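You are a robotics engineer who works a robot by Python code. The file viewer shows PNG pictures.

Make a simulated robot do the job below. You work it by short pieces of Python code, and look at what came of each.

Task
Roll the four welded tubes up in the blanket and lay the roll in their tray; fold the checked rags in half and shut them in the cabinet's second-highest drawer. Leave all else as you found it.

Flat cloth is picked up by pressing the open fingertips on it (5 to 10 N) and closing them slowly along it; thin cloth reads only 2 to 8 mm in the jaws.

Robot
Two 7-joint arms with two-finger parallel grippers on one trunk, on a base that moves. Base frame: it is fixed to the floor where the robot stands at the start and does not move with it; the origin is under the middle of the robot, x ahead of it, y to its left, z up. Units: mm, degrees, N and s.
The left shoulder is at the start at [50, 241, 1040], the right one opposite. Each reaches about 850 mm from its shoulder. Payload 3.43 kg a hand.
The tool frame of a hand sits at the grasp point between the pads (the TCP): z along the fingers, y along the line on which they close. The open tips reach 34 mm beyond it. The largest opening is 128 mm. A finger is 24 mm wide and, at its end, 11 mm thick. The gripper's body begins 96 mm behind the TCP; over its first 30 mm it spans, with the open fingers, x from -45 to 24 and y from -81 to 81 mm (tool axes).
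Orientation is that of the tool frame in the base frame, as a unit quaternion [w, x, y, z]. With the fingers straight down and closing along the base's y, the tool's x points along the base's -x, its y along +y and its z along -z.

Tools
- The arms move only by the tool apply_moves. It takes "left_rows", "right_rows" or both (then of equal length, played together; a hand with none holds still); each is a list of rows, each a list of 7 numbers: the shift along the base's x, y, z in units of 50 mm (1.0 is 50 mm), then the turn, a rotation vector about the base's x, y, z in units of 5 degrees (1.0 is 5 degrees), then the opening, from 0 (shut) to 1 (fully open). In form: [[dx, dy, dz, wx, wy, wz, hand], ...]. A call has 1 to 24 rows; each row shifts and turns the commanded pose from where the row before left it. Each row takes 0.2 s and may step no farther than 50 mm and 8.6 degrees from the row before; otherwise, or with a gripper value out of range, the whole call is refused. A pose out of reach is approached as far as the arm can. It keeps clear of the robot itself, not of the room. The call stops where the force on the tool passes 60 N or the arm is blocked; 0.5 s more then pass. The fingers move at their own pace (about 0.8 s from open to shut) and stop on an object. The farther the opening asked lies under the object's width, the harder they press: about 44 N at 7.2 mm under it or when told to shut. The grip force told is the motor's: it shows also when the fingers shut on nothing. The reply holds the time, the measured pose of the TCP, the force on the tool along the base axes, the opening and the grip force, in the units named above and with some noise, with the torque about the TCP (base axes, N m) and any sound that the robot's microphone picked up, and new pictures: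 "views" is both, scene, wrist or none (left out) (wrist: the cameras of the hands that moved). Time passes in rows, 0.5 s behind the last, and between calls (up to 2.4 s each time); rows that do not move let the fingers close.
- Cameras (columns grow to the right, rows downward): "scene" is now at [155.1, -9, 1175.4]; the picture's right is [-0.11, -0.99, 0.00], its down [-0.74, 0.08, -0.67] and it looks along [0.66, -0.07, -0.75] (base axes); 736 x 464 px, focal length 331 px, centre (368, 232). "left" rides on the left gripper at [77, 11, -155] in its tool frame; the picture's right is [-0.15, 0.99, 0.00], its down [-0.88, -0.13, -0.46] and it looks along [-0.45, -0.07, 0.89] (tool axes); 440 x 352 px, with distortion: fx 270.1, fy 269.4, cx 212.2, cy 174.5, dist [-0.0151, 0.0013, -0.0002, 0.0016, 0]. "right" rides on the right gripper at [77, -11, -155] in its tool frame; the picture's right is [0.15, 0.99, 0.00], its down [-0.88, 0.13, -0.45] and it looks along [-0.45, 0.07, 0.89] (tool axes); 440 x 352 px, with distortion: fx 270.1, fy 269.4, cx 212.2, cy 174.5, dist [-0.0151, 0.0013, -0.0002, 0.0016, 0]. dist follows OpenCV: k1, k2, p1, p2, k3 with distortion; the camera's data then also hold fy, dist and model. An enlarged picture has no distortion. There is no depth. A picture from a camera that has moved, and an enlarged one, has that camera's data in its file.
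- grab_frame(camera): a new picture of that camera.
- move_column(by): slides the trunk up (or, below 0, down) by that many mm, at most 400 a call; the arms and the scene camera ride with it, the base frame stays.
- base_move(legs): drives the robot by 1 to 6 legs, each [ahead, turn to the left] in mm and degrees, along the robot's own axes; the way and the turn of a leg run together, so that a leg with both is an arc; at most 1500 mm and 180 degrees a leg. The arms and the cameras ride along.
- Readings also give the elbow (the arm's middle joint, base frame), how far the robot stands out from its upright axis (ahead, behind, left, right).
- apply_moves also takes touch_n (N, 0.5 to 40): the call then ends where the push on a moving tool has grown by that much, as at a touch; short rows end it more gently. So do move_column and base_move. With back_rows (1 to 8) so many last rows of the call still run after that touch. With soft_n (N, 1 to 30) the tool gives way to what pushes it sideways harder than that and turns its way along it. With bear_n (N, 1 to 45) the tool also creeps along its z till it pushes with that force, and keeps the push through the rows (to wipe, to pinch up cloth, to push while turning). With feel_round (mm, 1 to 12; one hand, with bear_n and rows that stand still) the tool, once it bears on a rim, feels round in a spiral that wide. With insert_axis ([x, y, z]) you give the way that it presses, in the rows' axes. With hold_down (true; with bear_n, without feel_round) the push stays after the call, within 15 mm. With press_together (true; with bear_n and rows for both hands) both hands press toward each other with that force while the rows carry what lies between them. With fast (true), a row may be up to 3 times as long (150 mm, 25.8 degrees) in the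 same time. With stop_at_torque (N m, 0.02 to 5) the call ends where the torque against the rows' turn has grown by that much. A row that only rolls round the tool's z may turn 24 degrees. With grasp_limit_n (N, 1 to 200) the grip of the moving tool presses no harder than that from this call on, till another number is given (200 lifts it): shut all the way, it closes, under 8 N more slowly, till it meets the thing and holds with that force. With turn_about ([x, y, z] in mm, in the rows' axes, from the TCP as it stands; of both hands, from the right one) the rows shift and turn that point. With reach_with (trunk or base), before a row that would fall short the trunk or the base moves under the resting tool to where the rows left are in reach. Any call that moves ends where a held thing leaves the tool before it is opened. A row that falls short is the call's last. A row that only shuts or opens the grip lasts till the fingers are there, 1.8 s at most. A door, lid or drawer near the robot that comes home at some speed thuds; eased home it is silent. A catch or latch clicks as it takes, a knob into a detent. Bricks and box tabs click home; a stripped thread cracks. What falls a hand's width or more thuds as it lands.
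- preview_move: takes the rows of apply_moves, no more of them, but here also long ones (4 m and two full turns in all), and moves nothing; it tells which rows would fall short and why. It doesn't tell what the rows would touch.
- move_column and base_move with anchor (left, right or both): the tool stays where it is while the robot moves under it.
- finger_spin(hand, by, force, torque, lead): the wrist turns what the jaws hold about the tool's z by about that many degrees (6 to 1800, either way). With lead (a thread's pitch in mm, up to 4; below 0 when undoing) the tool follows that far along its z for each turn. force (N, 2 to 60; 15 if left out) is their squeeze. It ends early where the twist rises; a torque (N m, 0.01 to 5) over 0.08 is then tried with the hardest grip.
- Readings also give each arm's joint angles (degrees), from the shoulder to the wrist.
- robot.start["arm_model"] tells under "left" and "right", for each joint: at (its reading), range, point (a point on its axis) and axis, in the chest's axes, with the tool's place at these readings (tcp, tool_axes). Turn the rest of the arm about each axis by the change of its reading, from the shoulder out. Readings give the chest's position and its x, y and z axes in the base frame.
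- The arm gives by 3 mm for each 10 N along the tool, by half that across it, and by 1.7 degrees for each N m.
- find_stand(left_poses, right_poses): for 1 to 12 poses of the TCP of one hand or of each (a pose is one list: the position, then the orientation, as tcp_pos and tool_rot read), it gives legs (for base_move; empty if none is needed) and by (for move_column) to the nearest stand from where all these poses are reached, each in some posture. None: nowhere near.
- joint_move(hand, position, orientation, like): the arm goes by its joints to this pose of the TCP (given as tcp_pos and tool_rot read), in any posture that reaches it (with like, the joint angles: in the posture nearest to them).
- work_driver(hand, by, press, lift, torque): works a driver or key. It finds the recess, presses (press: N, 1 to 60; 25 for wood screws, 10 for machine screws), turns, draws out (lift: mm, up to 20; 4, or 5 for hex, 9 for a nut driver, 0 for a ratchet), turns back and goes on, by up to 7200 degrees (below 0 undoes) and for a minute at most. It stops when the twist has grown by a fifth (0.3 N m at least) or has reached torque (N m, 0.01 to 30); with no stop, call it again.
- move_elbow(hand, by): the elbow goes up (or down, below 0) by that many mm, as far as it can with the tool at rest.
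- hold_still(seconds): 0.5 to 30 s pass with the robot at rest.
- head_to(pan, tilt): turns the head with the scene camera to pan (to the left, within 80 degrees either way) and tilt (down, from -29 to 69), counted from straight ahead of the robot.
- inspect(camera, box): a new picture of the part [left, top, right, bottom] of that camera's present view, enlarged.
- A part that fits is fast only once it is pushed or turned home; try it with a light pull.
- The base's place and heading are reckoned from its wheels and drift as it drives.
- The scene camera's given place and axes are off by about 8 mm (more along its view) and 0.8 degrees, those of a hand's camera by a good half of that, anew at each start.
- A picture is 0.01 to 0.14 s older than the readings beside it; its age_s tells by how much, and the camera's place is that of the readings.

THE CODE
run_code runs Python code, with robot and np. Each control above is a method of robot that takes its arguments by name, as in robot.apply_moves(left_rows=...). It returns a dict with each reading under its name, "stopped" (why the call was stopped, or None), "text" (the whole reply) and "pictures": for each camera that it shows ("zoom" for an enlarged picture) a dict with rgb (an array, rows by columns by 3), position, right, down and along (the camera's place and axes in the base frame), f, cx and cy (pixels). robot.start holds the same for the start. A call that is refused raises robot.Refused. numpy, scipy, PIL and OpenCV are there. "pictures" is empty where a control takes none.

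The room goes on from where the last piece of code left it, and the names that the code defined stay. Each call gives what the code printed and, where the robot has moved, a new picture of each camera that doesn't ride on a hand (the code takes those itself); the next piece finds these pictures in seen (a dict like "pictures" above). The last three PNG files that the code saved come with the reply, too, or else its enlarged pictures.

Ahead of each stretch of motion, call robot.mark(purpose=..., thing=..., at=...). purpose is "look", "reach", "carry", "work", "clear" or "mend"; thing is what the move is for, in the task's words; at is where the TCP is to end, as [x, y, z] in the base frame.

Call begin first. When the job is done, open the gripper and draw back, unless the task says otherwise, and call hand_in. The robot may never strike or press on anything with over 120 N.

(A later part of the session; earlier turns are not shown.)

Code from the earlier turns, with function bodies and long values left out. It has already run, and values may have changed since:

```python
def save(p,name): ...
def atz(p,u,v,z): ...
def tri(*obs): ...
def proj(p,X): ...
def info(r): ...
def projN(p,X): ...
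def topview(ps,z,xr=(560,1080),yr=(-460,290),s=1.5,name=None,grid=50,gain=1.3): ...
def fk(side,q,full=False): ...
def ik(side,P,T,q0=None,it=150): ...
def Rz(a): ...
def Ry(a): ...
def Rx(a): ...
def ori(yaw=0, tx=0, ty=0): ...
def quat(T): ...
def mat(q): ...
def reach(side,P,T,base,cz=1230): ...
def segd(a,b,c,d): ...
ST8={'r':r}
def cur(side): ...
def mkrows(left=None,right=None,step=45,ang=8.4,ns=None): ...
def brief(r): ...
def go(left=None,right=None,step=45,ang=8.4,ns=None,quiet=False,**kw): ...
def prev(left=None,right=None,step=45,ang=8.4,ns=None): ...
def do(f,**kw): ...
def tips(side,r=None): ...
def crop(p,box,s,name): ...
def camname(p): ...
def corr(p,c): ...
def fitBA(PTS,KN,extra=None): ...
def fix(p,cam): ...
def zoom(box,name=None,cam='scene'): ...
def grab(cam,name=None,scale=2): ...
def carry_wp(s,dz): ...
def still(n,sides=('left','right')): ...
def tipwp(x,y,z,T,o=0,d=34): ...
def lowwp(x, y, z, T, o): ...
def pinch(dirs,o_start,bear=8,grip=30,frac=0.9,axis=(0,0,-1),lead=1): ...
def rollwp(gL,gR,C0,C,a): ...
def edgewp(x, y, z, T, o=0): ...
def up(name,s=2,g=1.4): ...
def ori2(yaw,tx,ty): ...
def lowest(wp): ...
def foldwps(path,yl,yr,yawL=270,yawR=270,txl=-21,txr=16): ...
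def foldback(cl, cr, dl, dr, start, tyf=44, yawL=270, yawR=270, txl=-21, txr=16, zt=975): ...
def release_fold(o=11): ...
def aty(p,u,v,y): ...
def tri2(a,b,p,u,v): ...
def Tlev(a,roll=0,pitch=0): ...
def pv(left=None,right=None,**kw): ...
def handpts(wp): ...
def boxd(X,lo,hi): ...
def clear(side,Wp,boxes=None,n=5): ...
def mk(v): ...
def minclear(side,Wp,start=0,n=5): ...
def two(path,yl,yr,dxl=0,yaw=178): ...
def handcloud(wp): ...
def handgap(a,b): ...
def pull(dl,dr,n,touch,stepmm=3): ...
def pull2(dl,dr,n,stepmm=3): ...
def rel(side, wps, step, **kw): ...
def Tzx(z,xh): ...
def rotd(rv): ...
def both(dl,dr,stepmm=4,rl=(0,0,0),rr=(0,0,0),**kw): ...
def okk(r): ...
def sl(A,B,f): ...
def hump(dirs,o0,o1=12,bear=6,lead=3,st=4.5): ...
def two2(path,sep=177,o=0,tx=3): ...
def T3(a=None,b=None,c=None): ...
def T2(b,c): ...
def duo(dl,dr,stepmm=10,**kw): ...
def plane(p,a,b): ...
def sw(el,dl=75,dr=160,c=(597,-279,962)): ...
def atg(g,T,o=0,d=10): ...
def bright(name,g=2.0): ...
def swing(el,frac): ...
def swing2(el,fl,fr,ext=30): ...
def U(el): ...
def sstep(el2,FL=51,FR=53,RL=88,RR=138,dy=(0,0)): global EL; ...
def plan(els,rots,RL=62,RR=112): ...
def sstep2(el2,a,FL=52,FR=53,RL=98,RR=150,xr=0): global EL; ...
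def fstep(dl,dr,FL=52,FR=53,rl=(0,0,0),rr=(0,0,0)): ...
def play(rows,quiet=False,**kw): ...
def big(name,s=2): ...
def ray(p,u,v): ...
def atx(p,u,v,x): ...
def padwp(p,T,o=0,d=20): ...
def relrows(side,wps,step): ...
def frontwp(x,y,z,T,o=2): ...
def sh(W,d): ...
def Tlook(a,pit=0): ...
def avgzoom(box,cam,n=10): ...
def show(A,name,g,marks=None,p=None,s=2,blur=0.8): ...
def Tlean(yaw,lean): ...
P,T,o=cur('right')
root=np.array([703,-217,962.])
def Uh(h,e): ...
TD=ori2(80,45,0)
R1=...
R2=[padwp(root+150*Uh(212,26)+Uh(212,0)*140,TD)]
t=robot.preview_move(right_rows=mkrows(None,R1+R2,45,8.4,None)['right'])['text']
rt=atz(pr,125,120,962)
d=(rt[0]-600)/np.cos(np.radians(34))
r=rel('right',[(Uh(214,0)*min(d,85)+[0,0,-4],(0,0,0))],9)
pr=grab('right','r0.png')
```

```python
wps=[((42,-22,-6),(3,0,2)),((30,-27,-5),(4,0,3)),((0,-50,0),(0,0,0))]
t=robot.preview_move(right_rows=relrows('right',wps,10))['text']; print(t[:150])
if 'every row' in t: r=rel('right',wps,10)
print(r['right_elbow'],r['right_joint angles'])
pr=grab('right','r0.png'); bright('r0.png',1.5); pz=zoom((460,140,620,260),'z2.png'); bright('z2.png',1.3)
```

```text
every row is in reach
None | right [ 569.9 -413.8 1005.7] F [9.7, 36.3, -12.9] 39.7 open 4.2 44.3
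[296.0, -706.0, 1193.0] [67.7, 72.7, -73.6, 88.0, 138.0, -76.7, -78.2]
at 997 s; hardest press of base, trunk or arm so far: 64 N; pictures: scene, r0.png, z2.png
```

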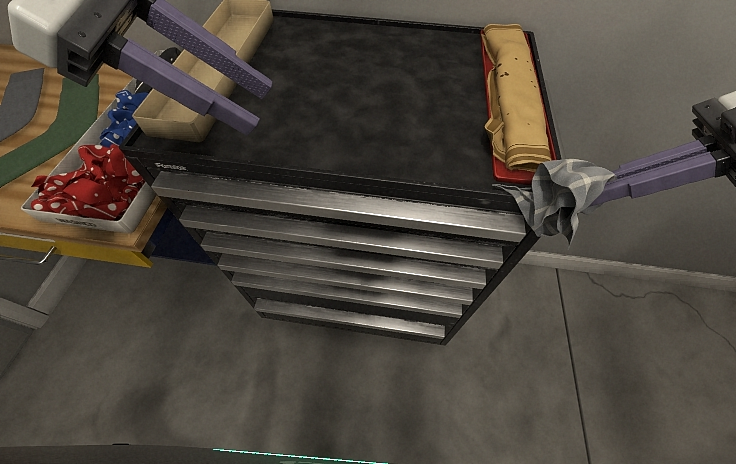

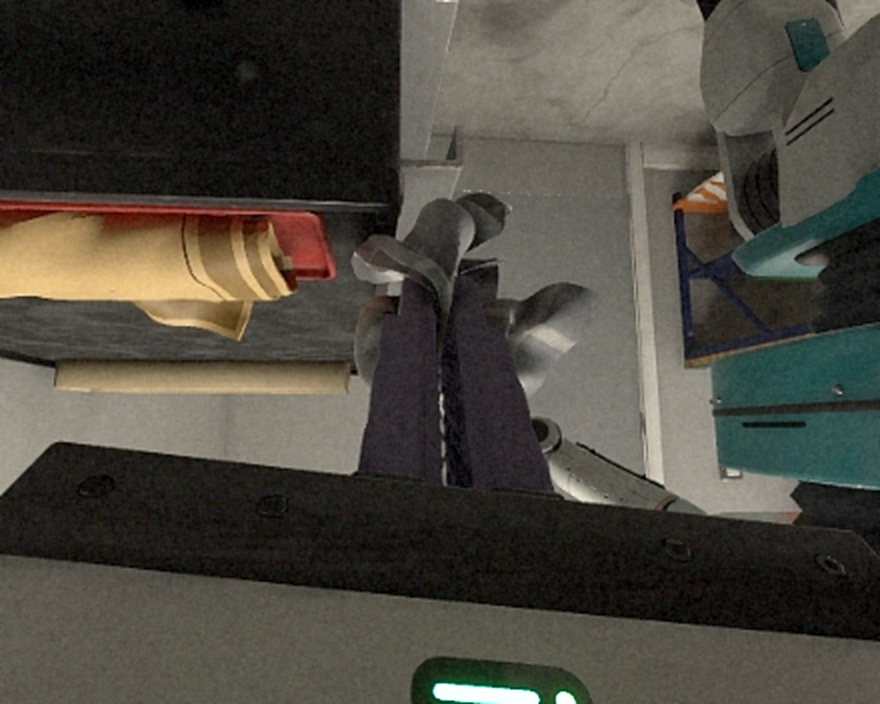

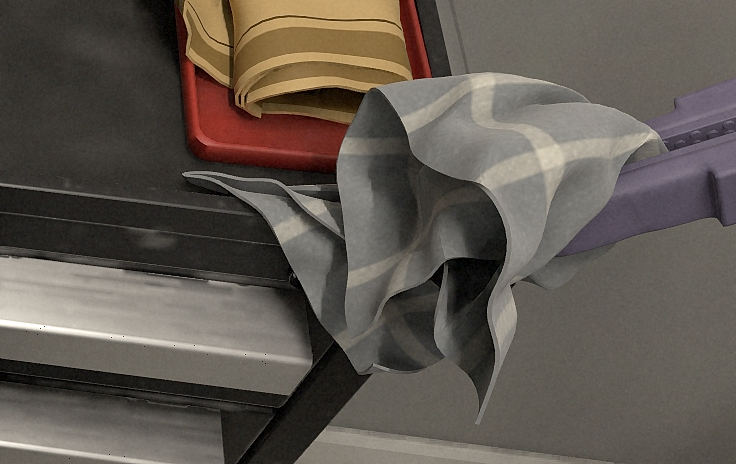

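```python
wps=[((0,-52,22),(0,0,0))]
t=robot.preview_move(right_rows=relrows('right',wps+[((0,-60,0),(0,0,0))],10))['text']; print(t[:150])
if 'every row' in t: r=rel('right',wps,8)
print(r['right_elbow'],r['right_joint angles'])
pr=grab('right','r0.png'); bright('r0.png',1.5); pz=zoom((500,160,600,230),'z2.png'); bright('z2.png',1.5)
```

```text
every row is in reach
None | right [ 570.3 -463.7 1023.4] F [5.9, 42.0, -22.0] 47.8 open 4.1 44.1
[289.0, -710.0, 1199.0] [68.7, 74.5, -71.4, 81.1, 138.9, -85.4, -81.2]
at 999 s; hardest press of base, trunk or arm so far: 64 N; pictures: scene, r0.png, z2.png
```

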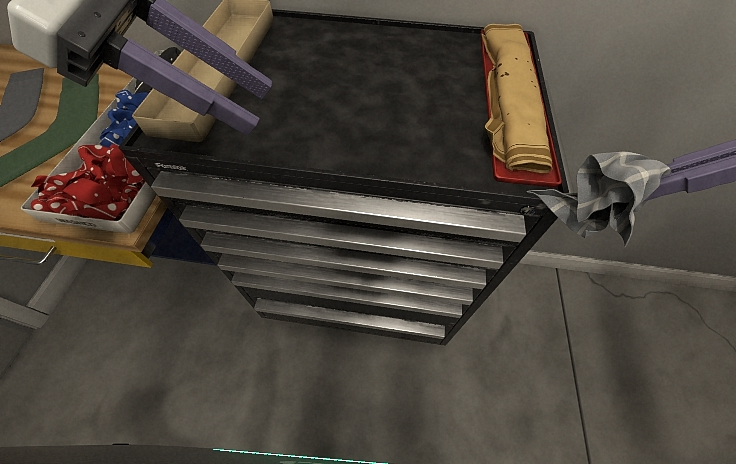

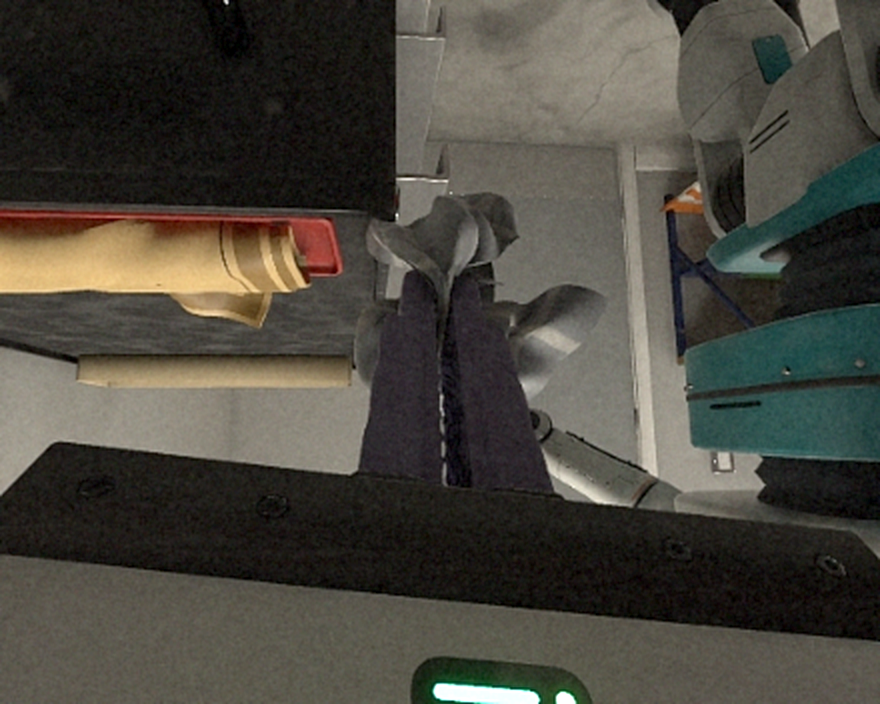

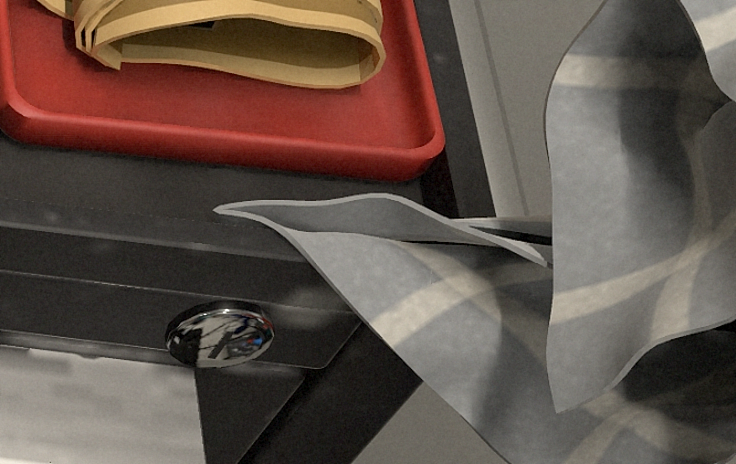

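```python
print(atz(pz,215,209,972))
for i in range(6):
    r=rel('right',[((1,-7,0.5),(0,0,0))],4)
    f=np.linalg.norm(r['right_force'])
    if r['stopped'] or f>53 or f<25: break
pr=grab('right','r0.png'); bright('r0.png',1.5); pz=zoom((500,160,600,230),'z2.png'); bright('z2.png',1.5)
```

```text
[ 594.723 -358.632  972.   ]
None | right [ 571.4 -471.6 1024.1] F [6.4, 40.7, -21.0] 46.2 open 4.1 43.7
None | right [ 572.5 -476.6 1024.4] F [6.9, 45.6, -22.0] 51.1 open 4.1 44.0
None | right [ 573.2 -481.7 1024.7] F [6.3, 48.2, -24.4] 54.4 open 4.2 44.1
at 1001 s; hardest press of base, trunk or arm so far: 64 N; pictures: scene, r0.png, z2.png
```

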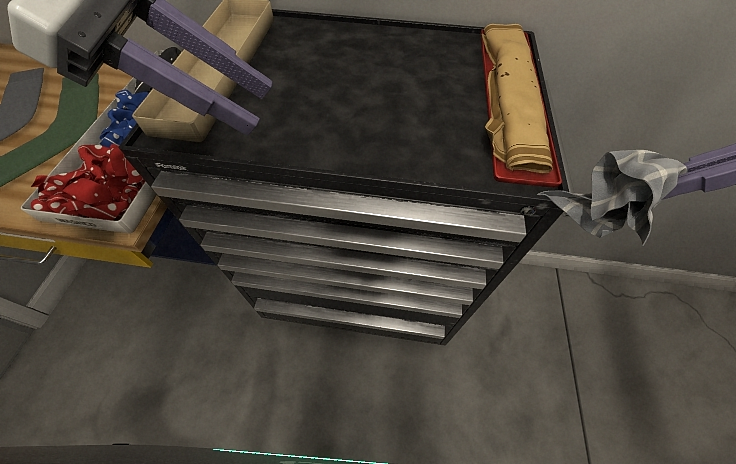

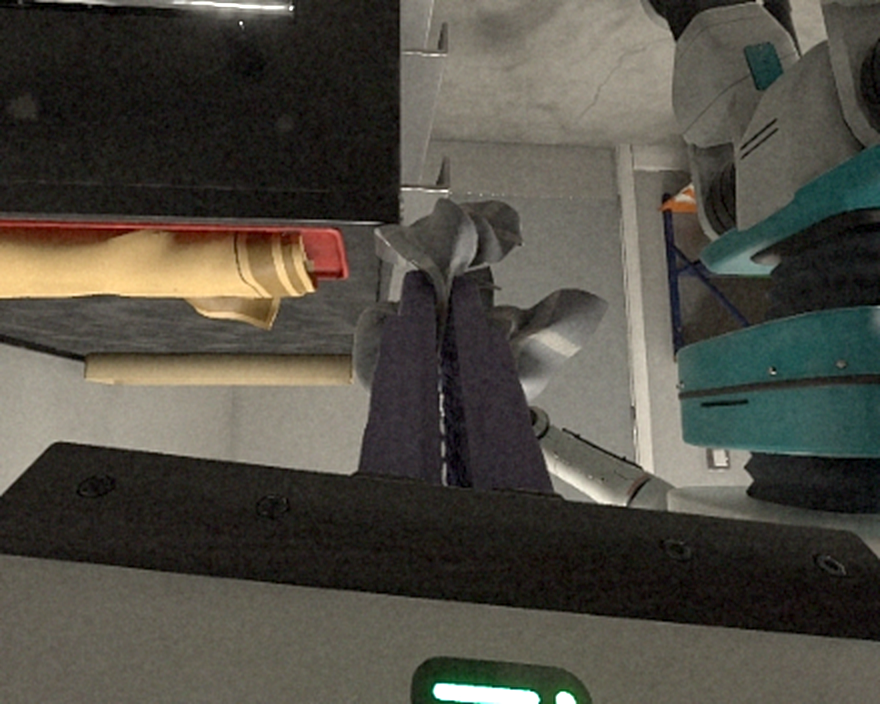

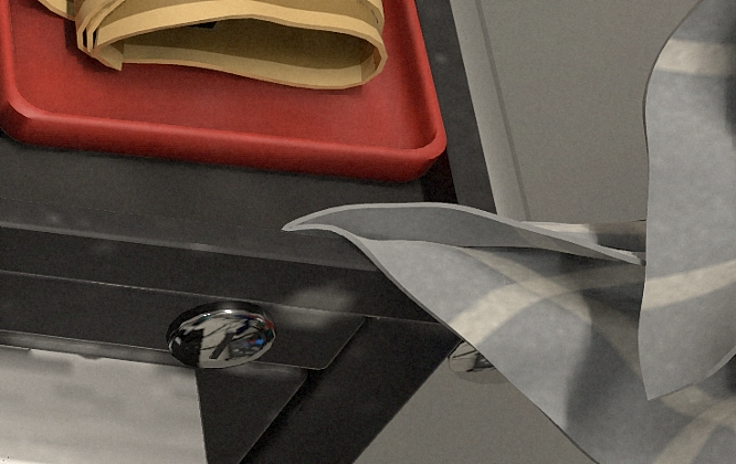

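```python
PIV=np.array([594,-396,958.])
def radius():
    P,T,o=cur('right'); return float(np.linalg.norm(P+24*T[:,2]-PIV))
E1=28.; H1=259.
def rstep(e2,h2=None,Ft=50,R=140,rv=(0,0,0)):
    global E1,H1
    h2=H1 if h2 is None else h2
    f=np.linalg.norm(ST8['r']['right_force']); c_=np.clip((Ft-f)*0.55,-6,8)
    wps=[(R*(Uh(h2,e2)-Uh(H1,E1))+c_*Uh(h2,e2),rv)]
    t=robot.preview_move(right_rows=relrows('right',wps,6))['text']
    if 'every row' not in t: print(t[:200]); return {'stopped':'preview','right_force':[0,0,0]}
    r=rel('right',wps,6); E1,H1=e2,h2; print('    radius',round(radius(),1)); return r
print(radius())
for e in (38,48,58,68,78):
    r=rstep(e,Ft=50,R=134,rv=(-2,0,0))
    if r['stopped'] or np.linalg.norm(r['right_force'])<12: break
pr=grab('right','r0.png'); bright('r0.png',1.5); pz=zoom((520,140,620,220),'z2.png'); bright('z2.png',1.5)
```

```text
120.26368944785378
None | right [ 575.1 -473.8 1037.2] F [5.1, 40.4, -28.6] 49.8 open 4.1 44.1
    radius 122.2
None | right [ 578.  -463.7 1050.3] F [6.0, 30.9, -33.7] 46.1 open 4.1 44.0
    radius 125.2
None | right [ 580.6 -452.  1063.2] F [4.1, 24.6, -36.8] 44.5 open 4.1 44.2
    radius 129.3
None | right [ 584.3 -437.5 1074.2] F [1.9, 17.1, -38.3] 42.0 open 4.1 44.0
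    radius 132.8
None | right [ 588.  -419.7 1084.5] F [2.3, 11.6, -27.8] 30.2 open 4.1 43.7
    radius 137.4
at 1010 s; hardest press of base, trunk or arm so far: 64 N; pictures: scene, r0.png, z2.png
```

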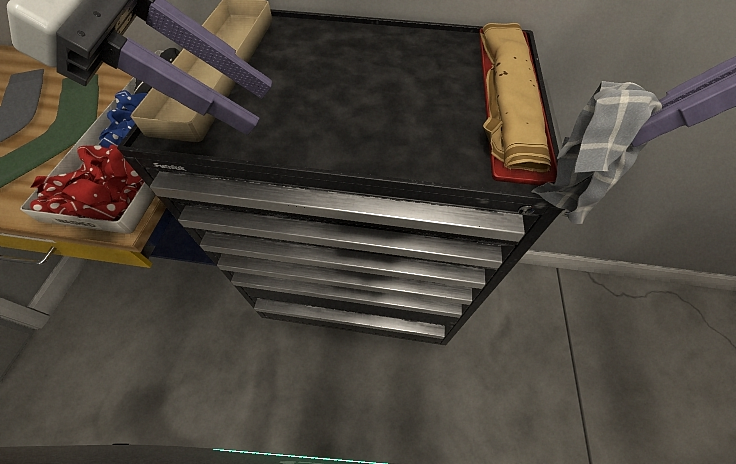

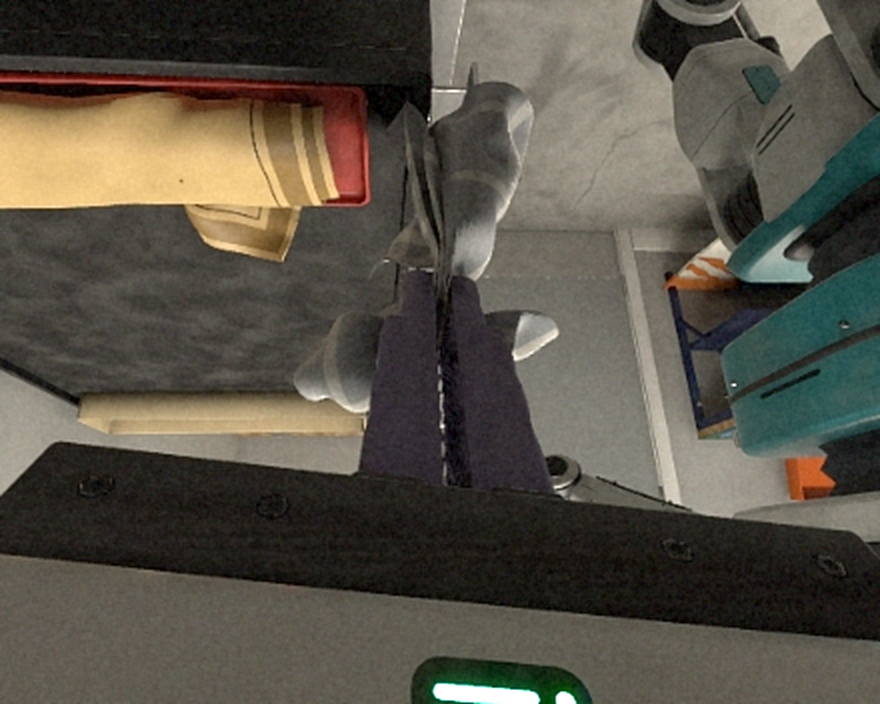

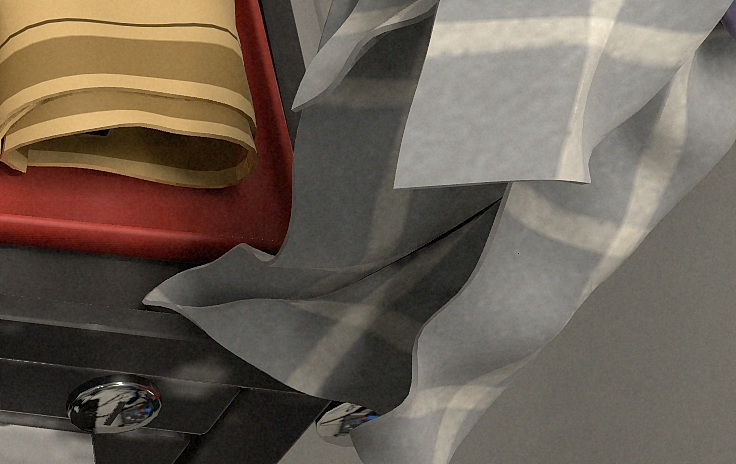

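```python
A_,pa=avgzoom((175,35,249,94),'right',6); show(A_,'z1.png',3,[((592,-378,960),'red'),((592,-378,970),'yellow'),((592,-411,970),'lime')],pa,blur=0.5)
pz=zoom((528,175,568,205),'z2.png'); bright('z2.png',1.8)
grab('left','l0.png'); bright('l0.png',1.3)
```

```text
at 1010 s; hardest press of base, trunk or arm so far: 64 N; pictures: z1.png, z2.png, l0.png
```

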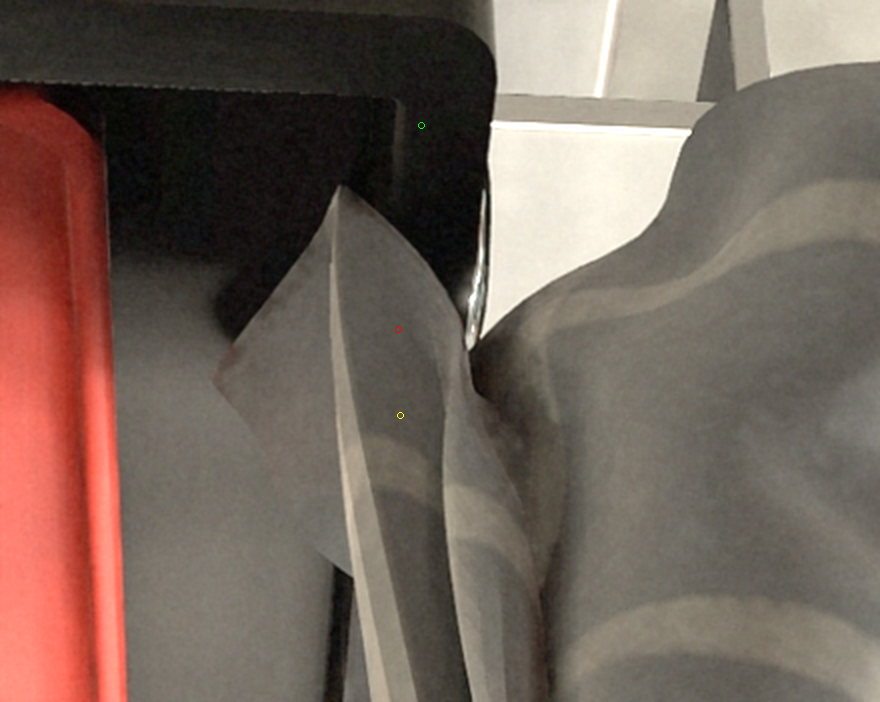

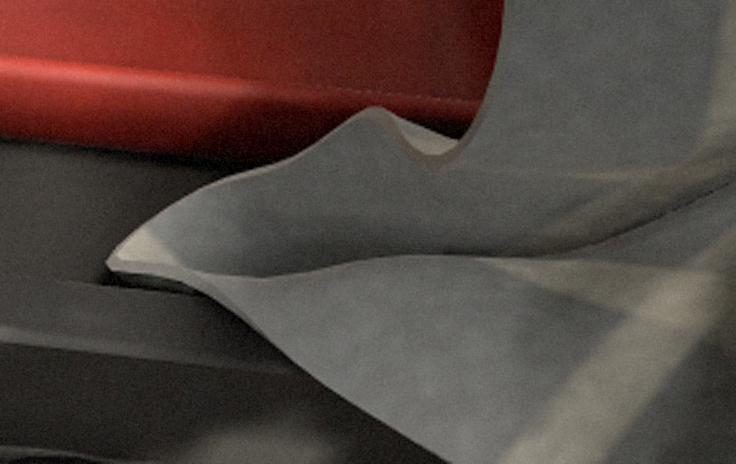

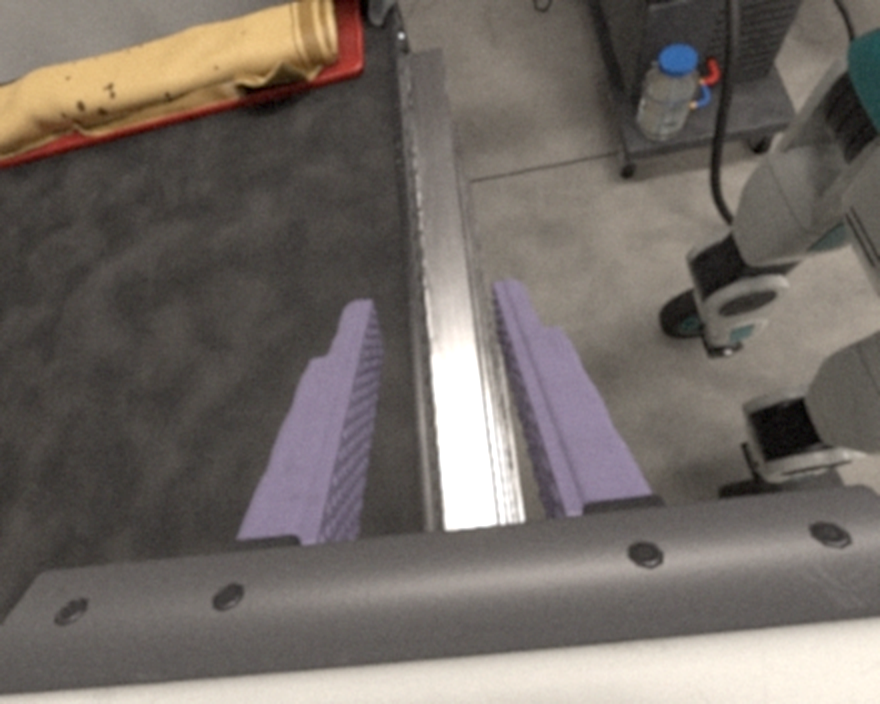

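```python
for z in (960,966,972): print(atz(pa,340/2,187/2,z).round(1))
PIV=np.array([596,-384,955.])
def pstep(u2,Ft=52,comp=0.5,rv=(0,0,0),cmax=9):
    # swing the pad about PIV to direction u2, holding the pull near Ft
    P,T,o=cur('right'); g=P+24*T[:,2]-PIV; R=np.linalg.norm(g); u1=g/R
    f=np.linalg.norm(ST8['r']['right_force']); u2=np.array(u2,float); u2/=np.linalg.norm(u2)
    wps=[((R+comp*f)*(u2-u1)+np.clip((Ft-f)*0.55,-6,cmax)*u2,rv)]
    t=robot.preview_move(right_rows=relrows('right',wps,6))['text']
    if 'every row' not in t: print(t[:200]); return {'stopped':'preview','right_force':[0,0,0]}
    r=rel('right',wps,6); print('    radius',round(radius(),1)); return r
def side(name):
    pr=grab('right'); u_,v_=proj(pr,(592,-385,968)); u_=np.clip(u_,40,400); v_=np.clip(v_,32,320)
    A_,pa=avgzoom((u_-40,v_-32,u_+40,v_+32),'right',5); show(A_,name,3,None,pa,blur=0.5)
print(radius())
r=pstep((-0.08,-0.17,1),rv=(-3,0,0),cmax=11)
if not r['stopped']: r=pstep((-0.15,-0.12,1),rv=(-3,0,0))
side('z0.png')
for e in (72,):
    if not r['stopped'] and np.linalg.norm(r['right_force'])>20: r=pstep(U(e)+[0,-0.12,0])
side('z1.png')
```

```text
[ 597.9 -394.6  960. ]
[ 598.3 -400.5  966. ]
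[ 598.6 -406.3  972. ]
143.52178533584535
None | right [ 584.7 -409.6 1101.6] F [3.6, 8.8, -45.1] 46.1 open 4.1 43.8
    radius 158.1
None | right [ 572.4 -398.4 1103.2] F [9.3, 5.6, -52.3] 53.4 open 4.1 44.0
    radius 159.4
None | right [ 548.1 -398.  1098.2] F [19.3, 3.0, -53.9] 57.3 open 4.2 43.5
    radius 159.9
at 1016 s; hardest press of base, trunk or arm so far: 64 N; pictures: scene, z0.png, z1.png
```

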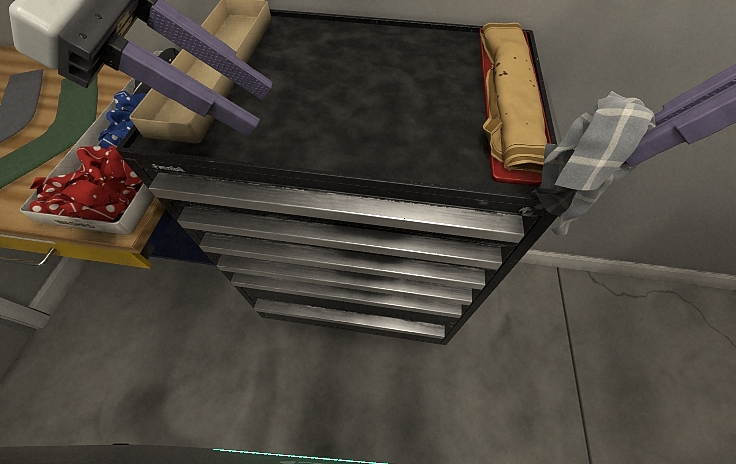

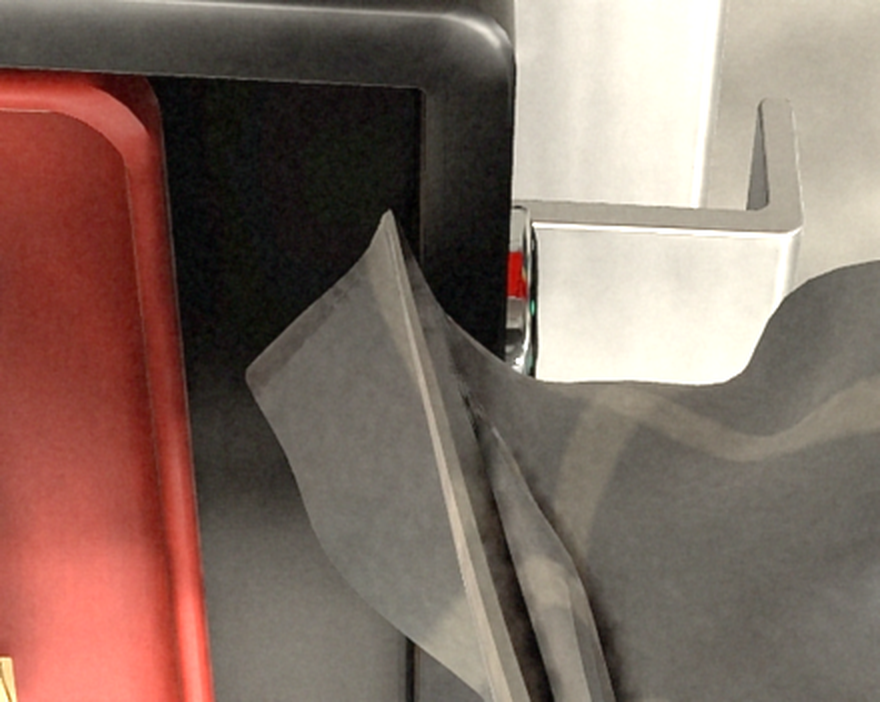

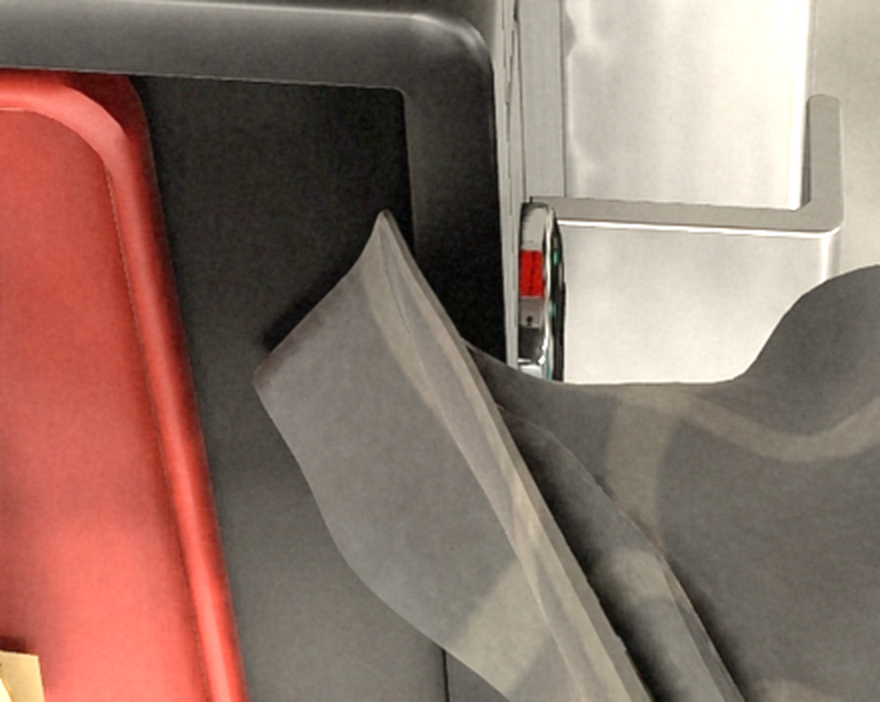

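```python
PIV=np.array([595,-394,956.])
k_=0
for e in (60,48,36):
    r=pstep(U(e)+[0,-0.06,0],Ft=50,comp=0.42)
    side('z%d.png'%k_); k_+=1
    if r['stopped'] or np.linalg.norm(r['right_force'])<15: break
print(r.get('right_elbow'),r.get('right_joint angles'))
```

```text
None | right [ 520.2 -397.8 1083.8] F [33.4, 6.8, -46.0] 57.3 open 4.6 44.6
    radius 155.4
None | right [ 495.7 -397.2 1064.4] F [41.7, 5.2, -38.9] 57.3 open 5.4 43.9
    radius 153.5
None | right [ 469.  -395.4 1041.3] F [38.3, 7.4, -19.9] 43.8 open 5.8 44.3
    radius 157.1
[218.0, -729.0, 1232.0] [77.1, 88.9, -70.5, 125.5, 121.5, -72.2, -48.0]
at 1022 s; hardest press of base, trunk or arm so far: 64 N; pictures: scene, z0.png, z1.png, z2.png
```

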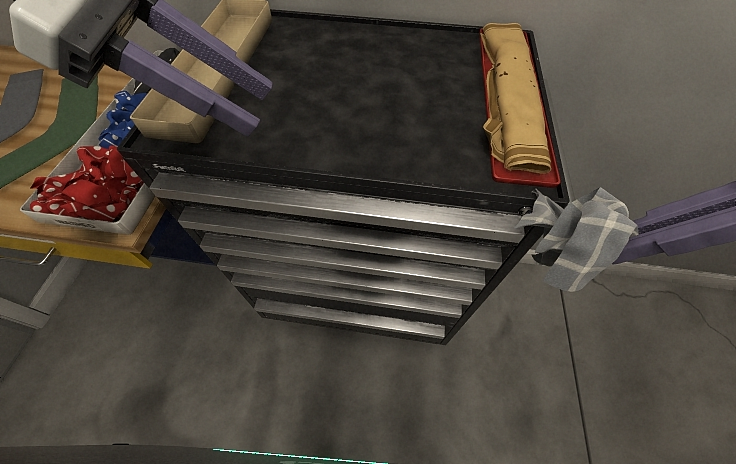

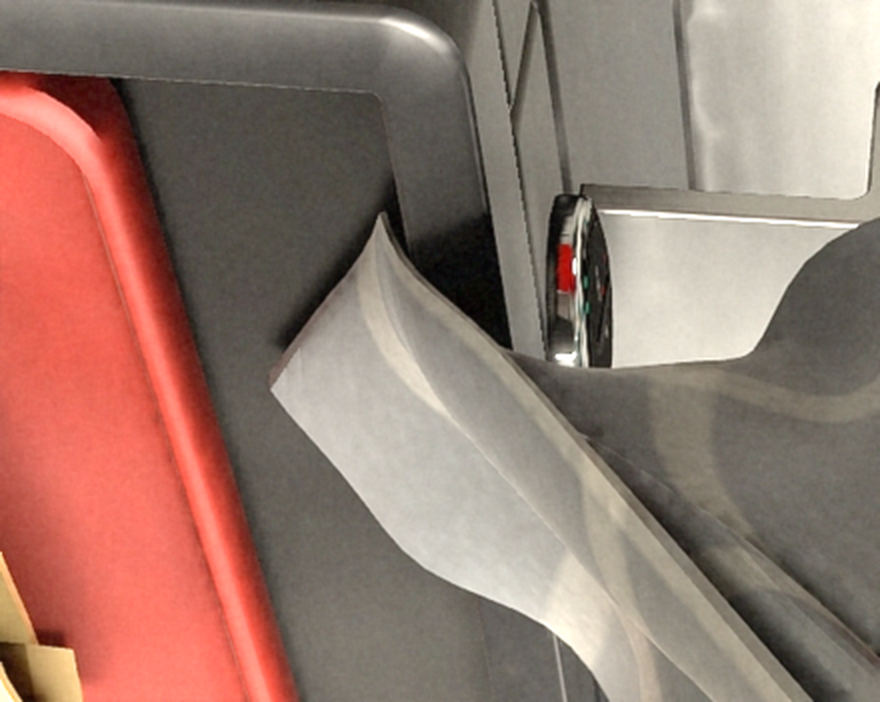

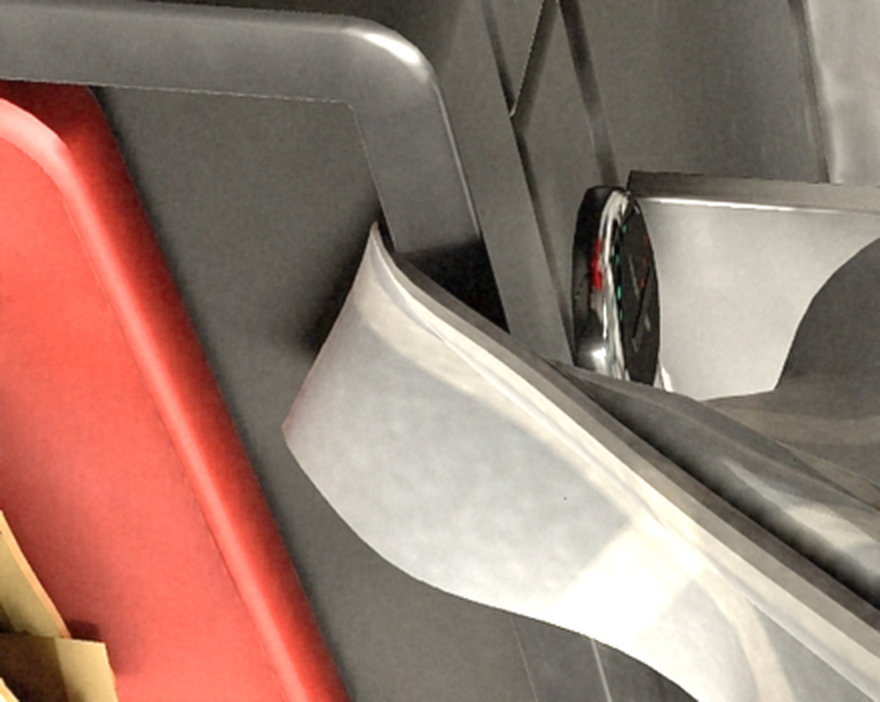

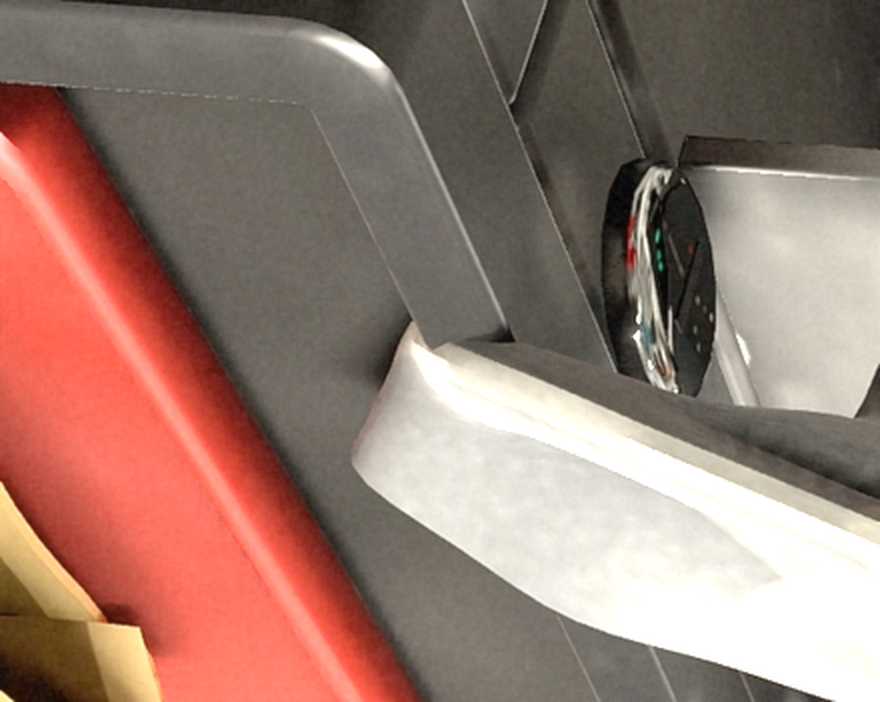

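```python
k_=0
for e in (33,24,14):
    r=pstep(U(e)+[0,-0.04,0],Ft=51,comp=0.36,rv=(0,2,0))
    side('z%d.png'%k_); k_+=1
    if r['stopped'] or np.linalg.norm(r['right_force'])<15: break
print(r.get('right_elbow'),r.get('right_joint angles'))
```

```text
None | right [ 464.1 -394.8 1035.4] F [46.4, 6.8, -19.5] 50.8 open 6.5 43.9
    radius 157.6
None | right [ 453.9 -394.9 1012.9] F [52.9, 8.1, -12.2] 54.9 open 7.7 43.9
    radius 155.4
None | right [ 449.2 -394.6  987.3] F [58.7, 8.6, -0.9] 59.3 open 7.1 43.7
    radius 151.0
[204.0, -731.0, 1232.0] [69.8, 91.7, -75.5, 127.9, 118.5, -64.1, -51.8]
at 1027 s; hardest press of base, trunk or arm so far: 64 N; pictures: scene, z0.png, z1.png, z2.png
```

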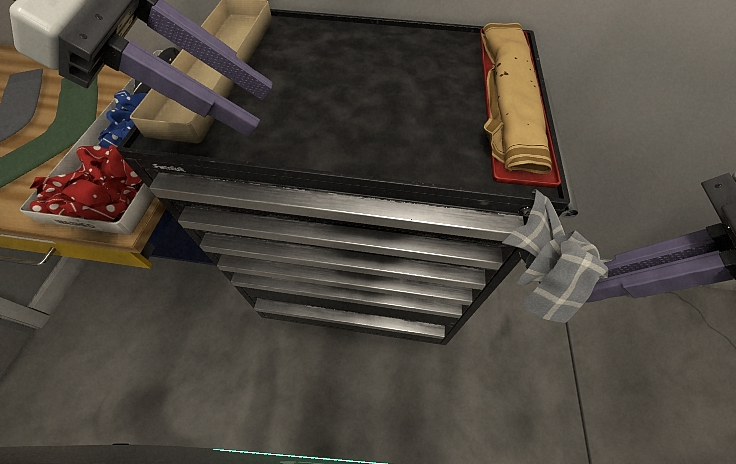

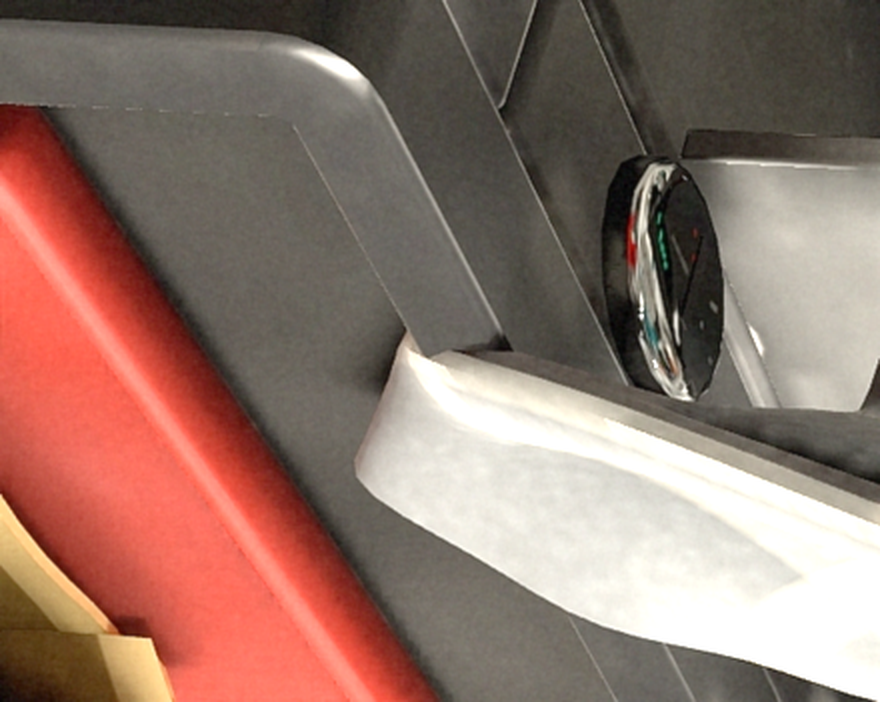

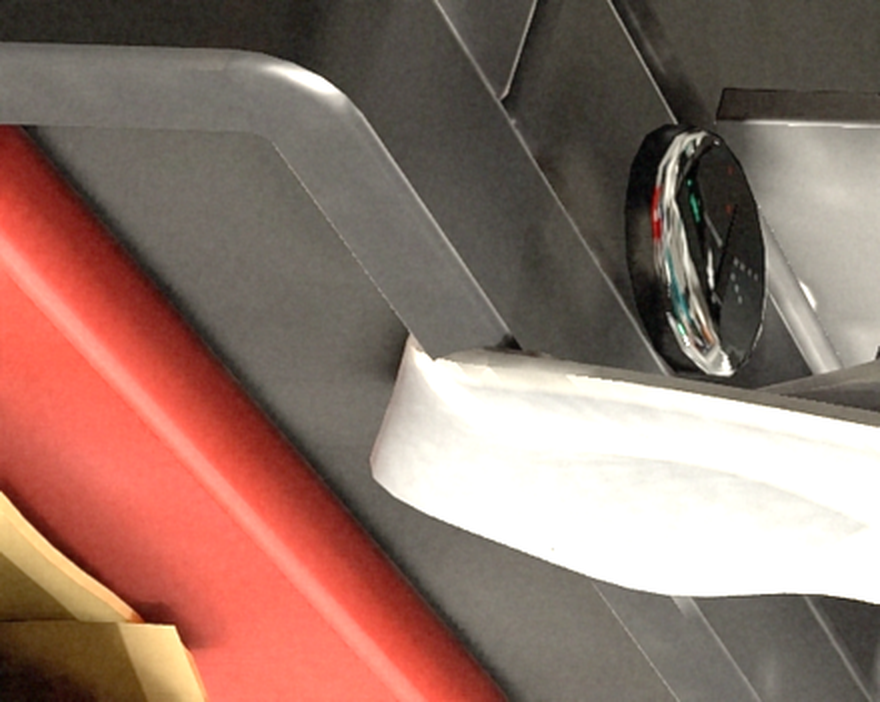

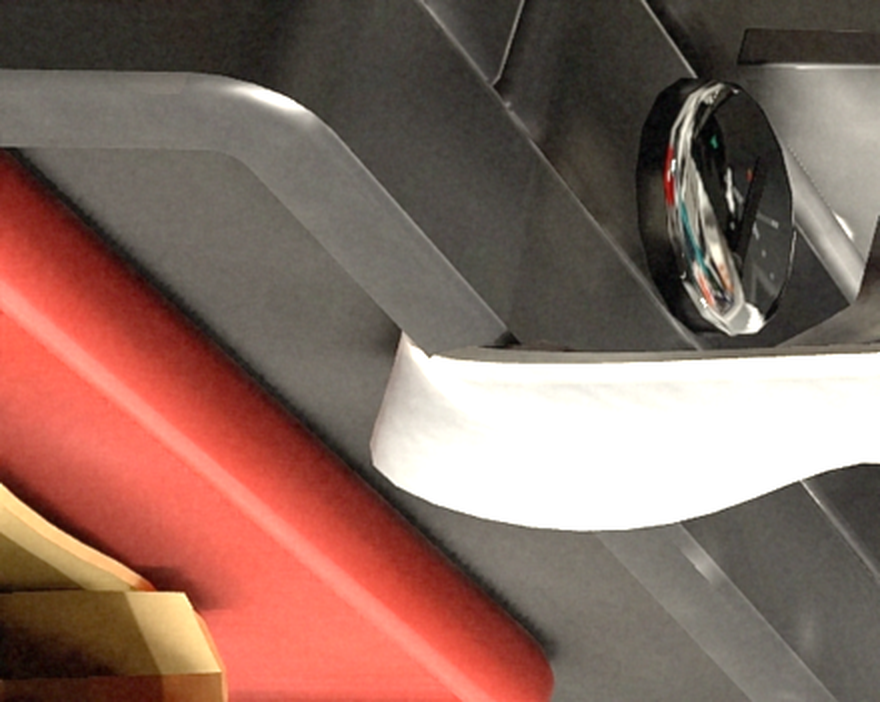

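```python
r=rel('right',[((16,2,2),(0,0,0))],8)
P,T,o=cur('right')
TV=ori2(90,42,3)
def padw(p,T,o=0): return (np.array(p,float)-24*T[:,2],T,o)
R1=[padw(PIV+148*U(e)+[0,-6,0],sl(T,TV,f)) for e,f in ((35,0.25),(58,0.55),(78,0.85))]+[padw(PIV+[2,-8,156],TV)]
t=robot.preview_move(right_rows=mkrows(None,R1,45,8.4,None)['right'])['text']; print(t[:150])
if 'every row' in t:
    r=go(right=R1,step=25,quiet=True); print(r['stopped'],r['right_force'],radius(),r['right_opening'],r['right_grasp_force'])
side('z0.png'); grab('right','r0.png'); bright('r0.png',1.5); pz=zoom((520,80,680,240),'z2.png'); bright('z2.png',1.4)
```

```text
None | right [ 453.  -392.4  988. ] F [39.0, 5.1, 0.1] 39.3 open 6.0 44.1
every row is in reach
None [-0.5, 1.1, 0.1] 140.65759932479656 3.9 44.2
at 1032 s; hardest press of base, trunk or arm so far: 64 N; pictures: scene, z0.png, r0.png, z2.png
```

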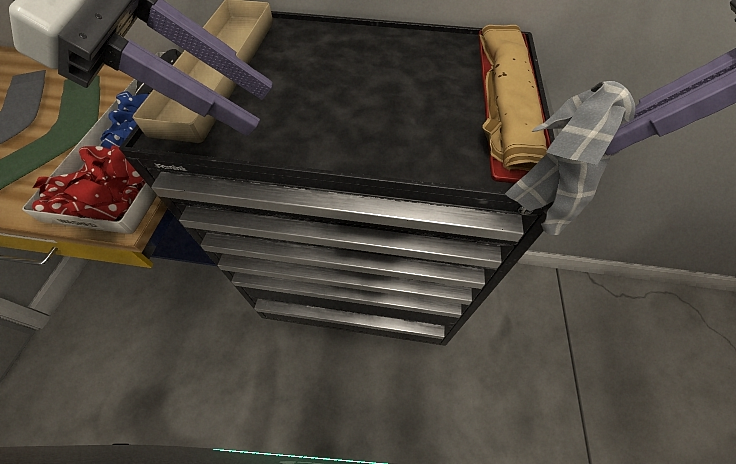

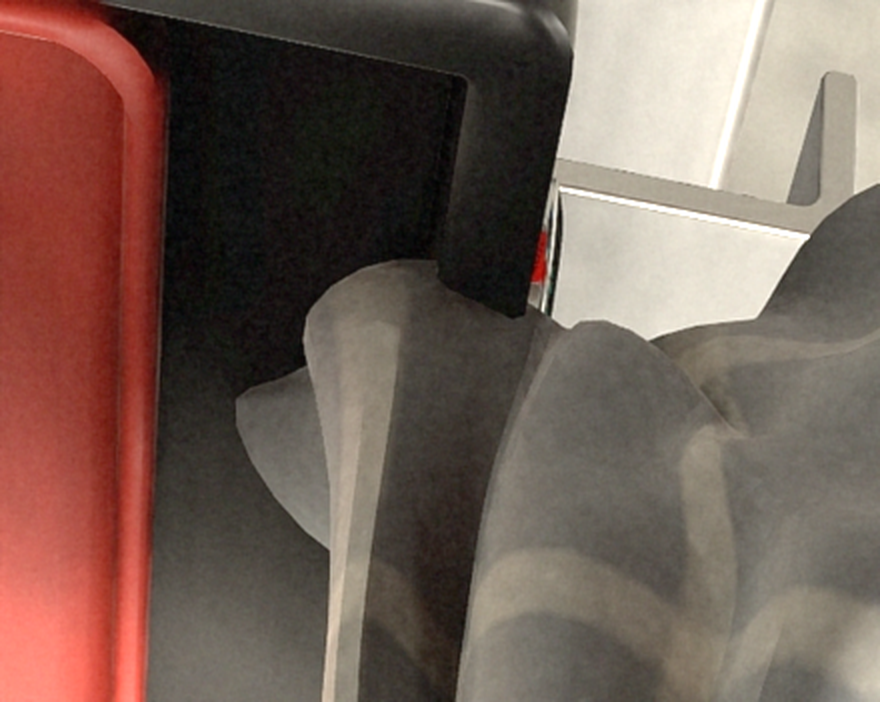

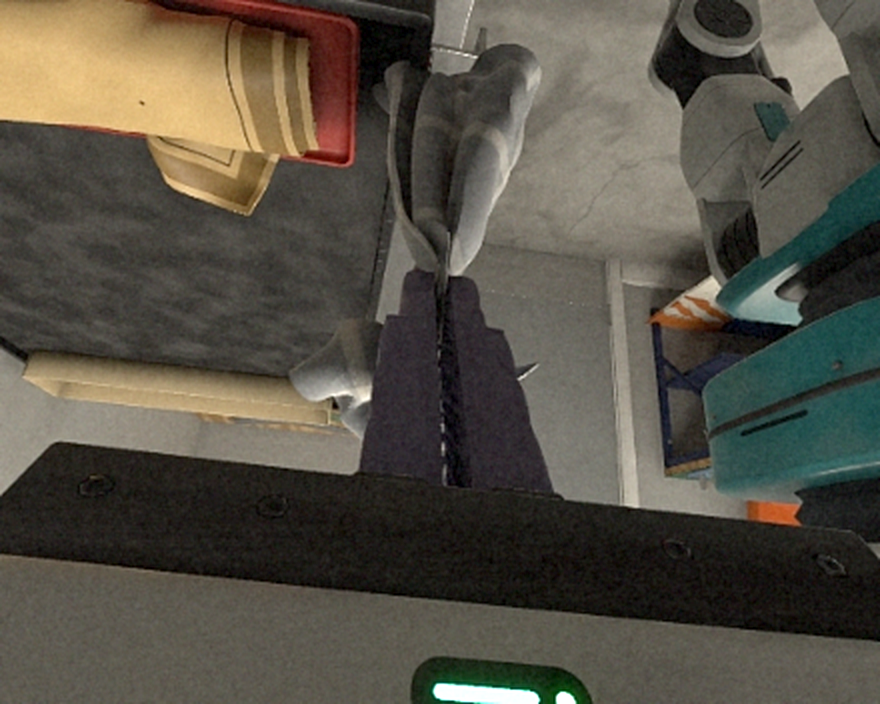

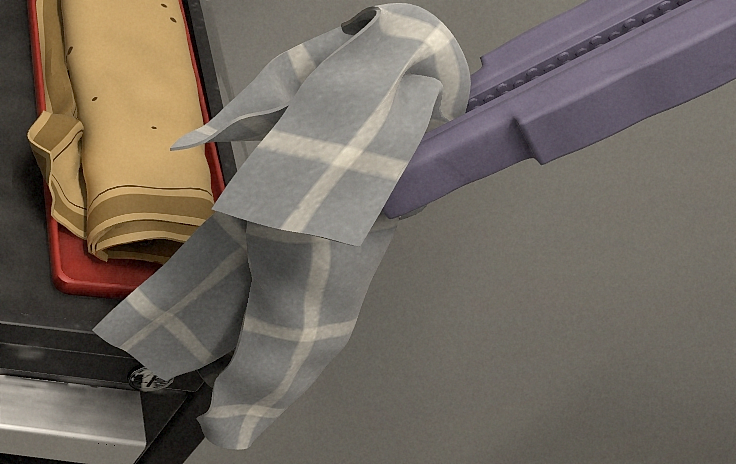

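```python
P,T,o=cur('right'); g=P+24*T[:,2]; print(g)
tgt=PIV+[2,-8,168]
r=rel('right',[(tgt-g,(0,0,0))],6); print(radius())
side('z0.png'); pz=zoom((520,150,600,220),'z2.png'); bright('z2.png',1.6)
```

```text
[ 573.176 -397.786 1094.903]
None | right [ 596.6 -394.1 1111.6] F [-1.7, 2.2, -12.0] 12.3 open 3.9 44.3
163.30242496883992
at 1035 s; hardest press of base, trunk or arm so far: 64 N; pictures: scene, z0.png, z2.png
```

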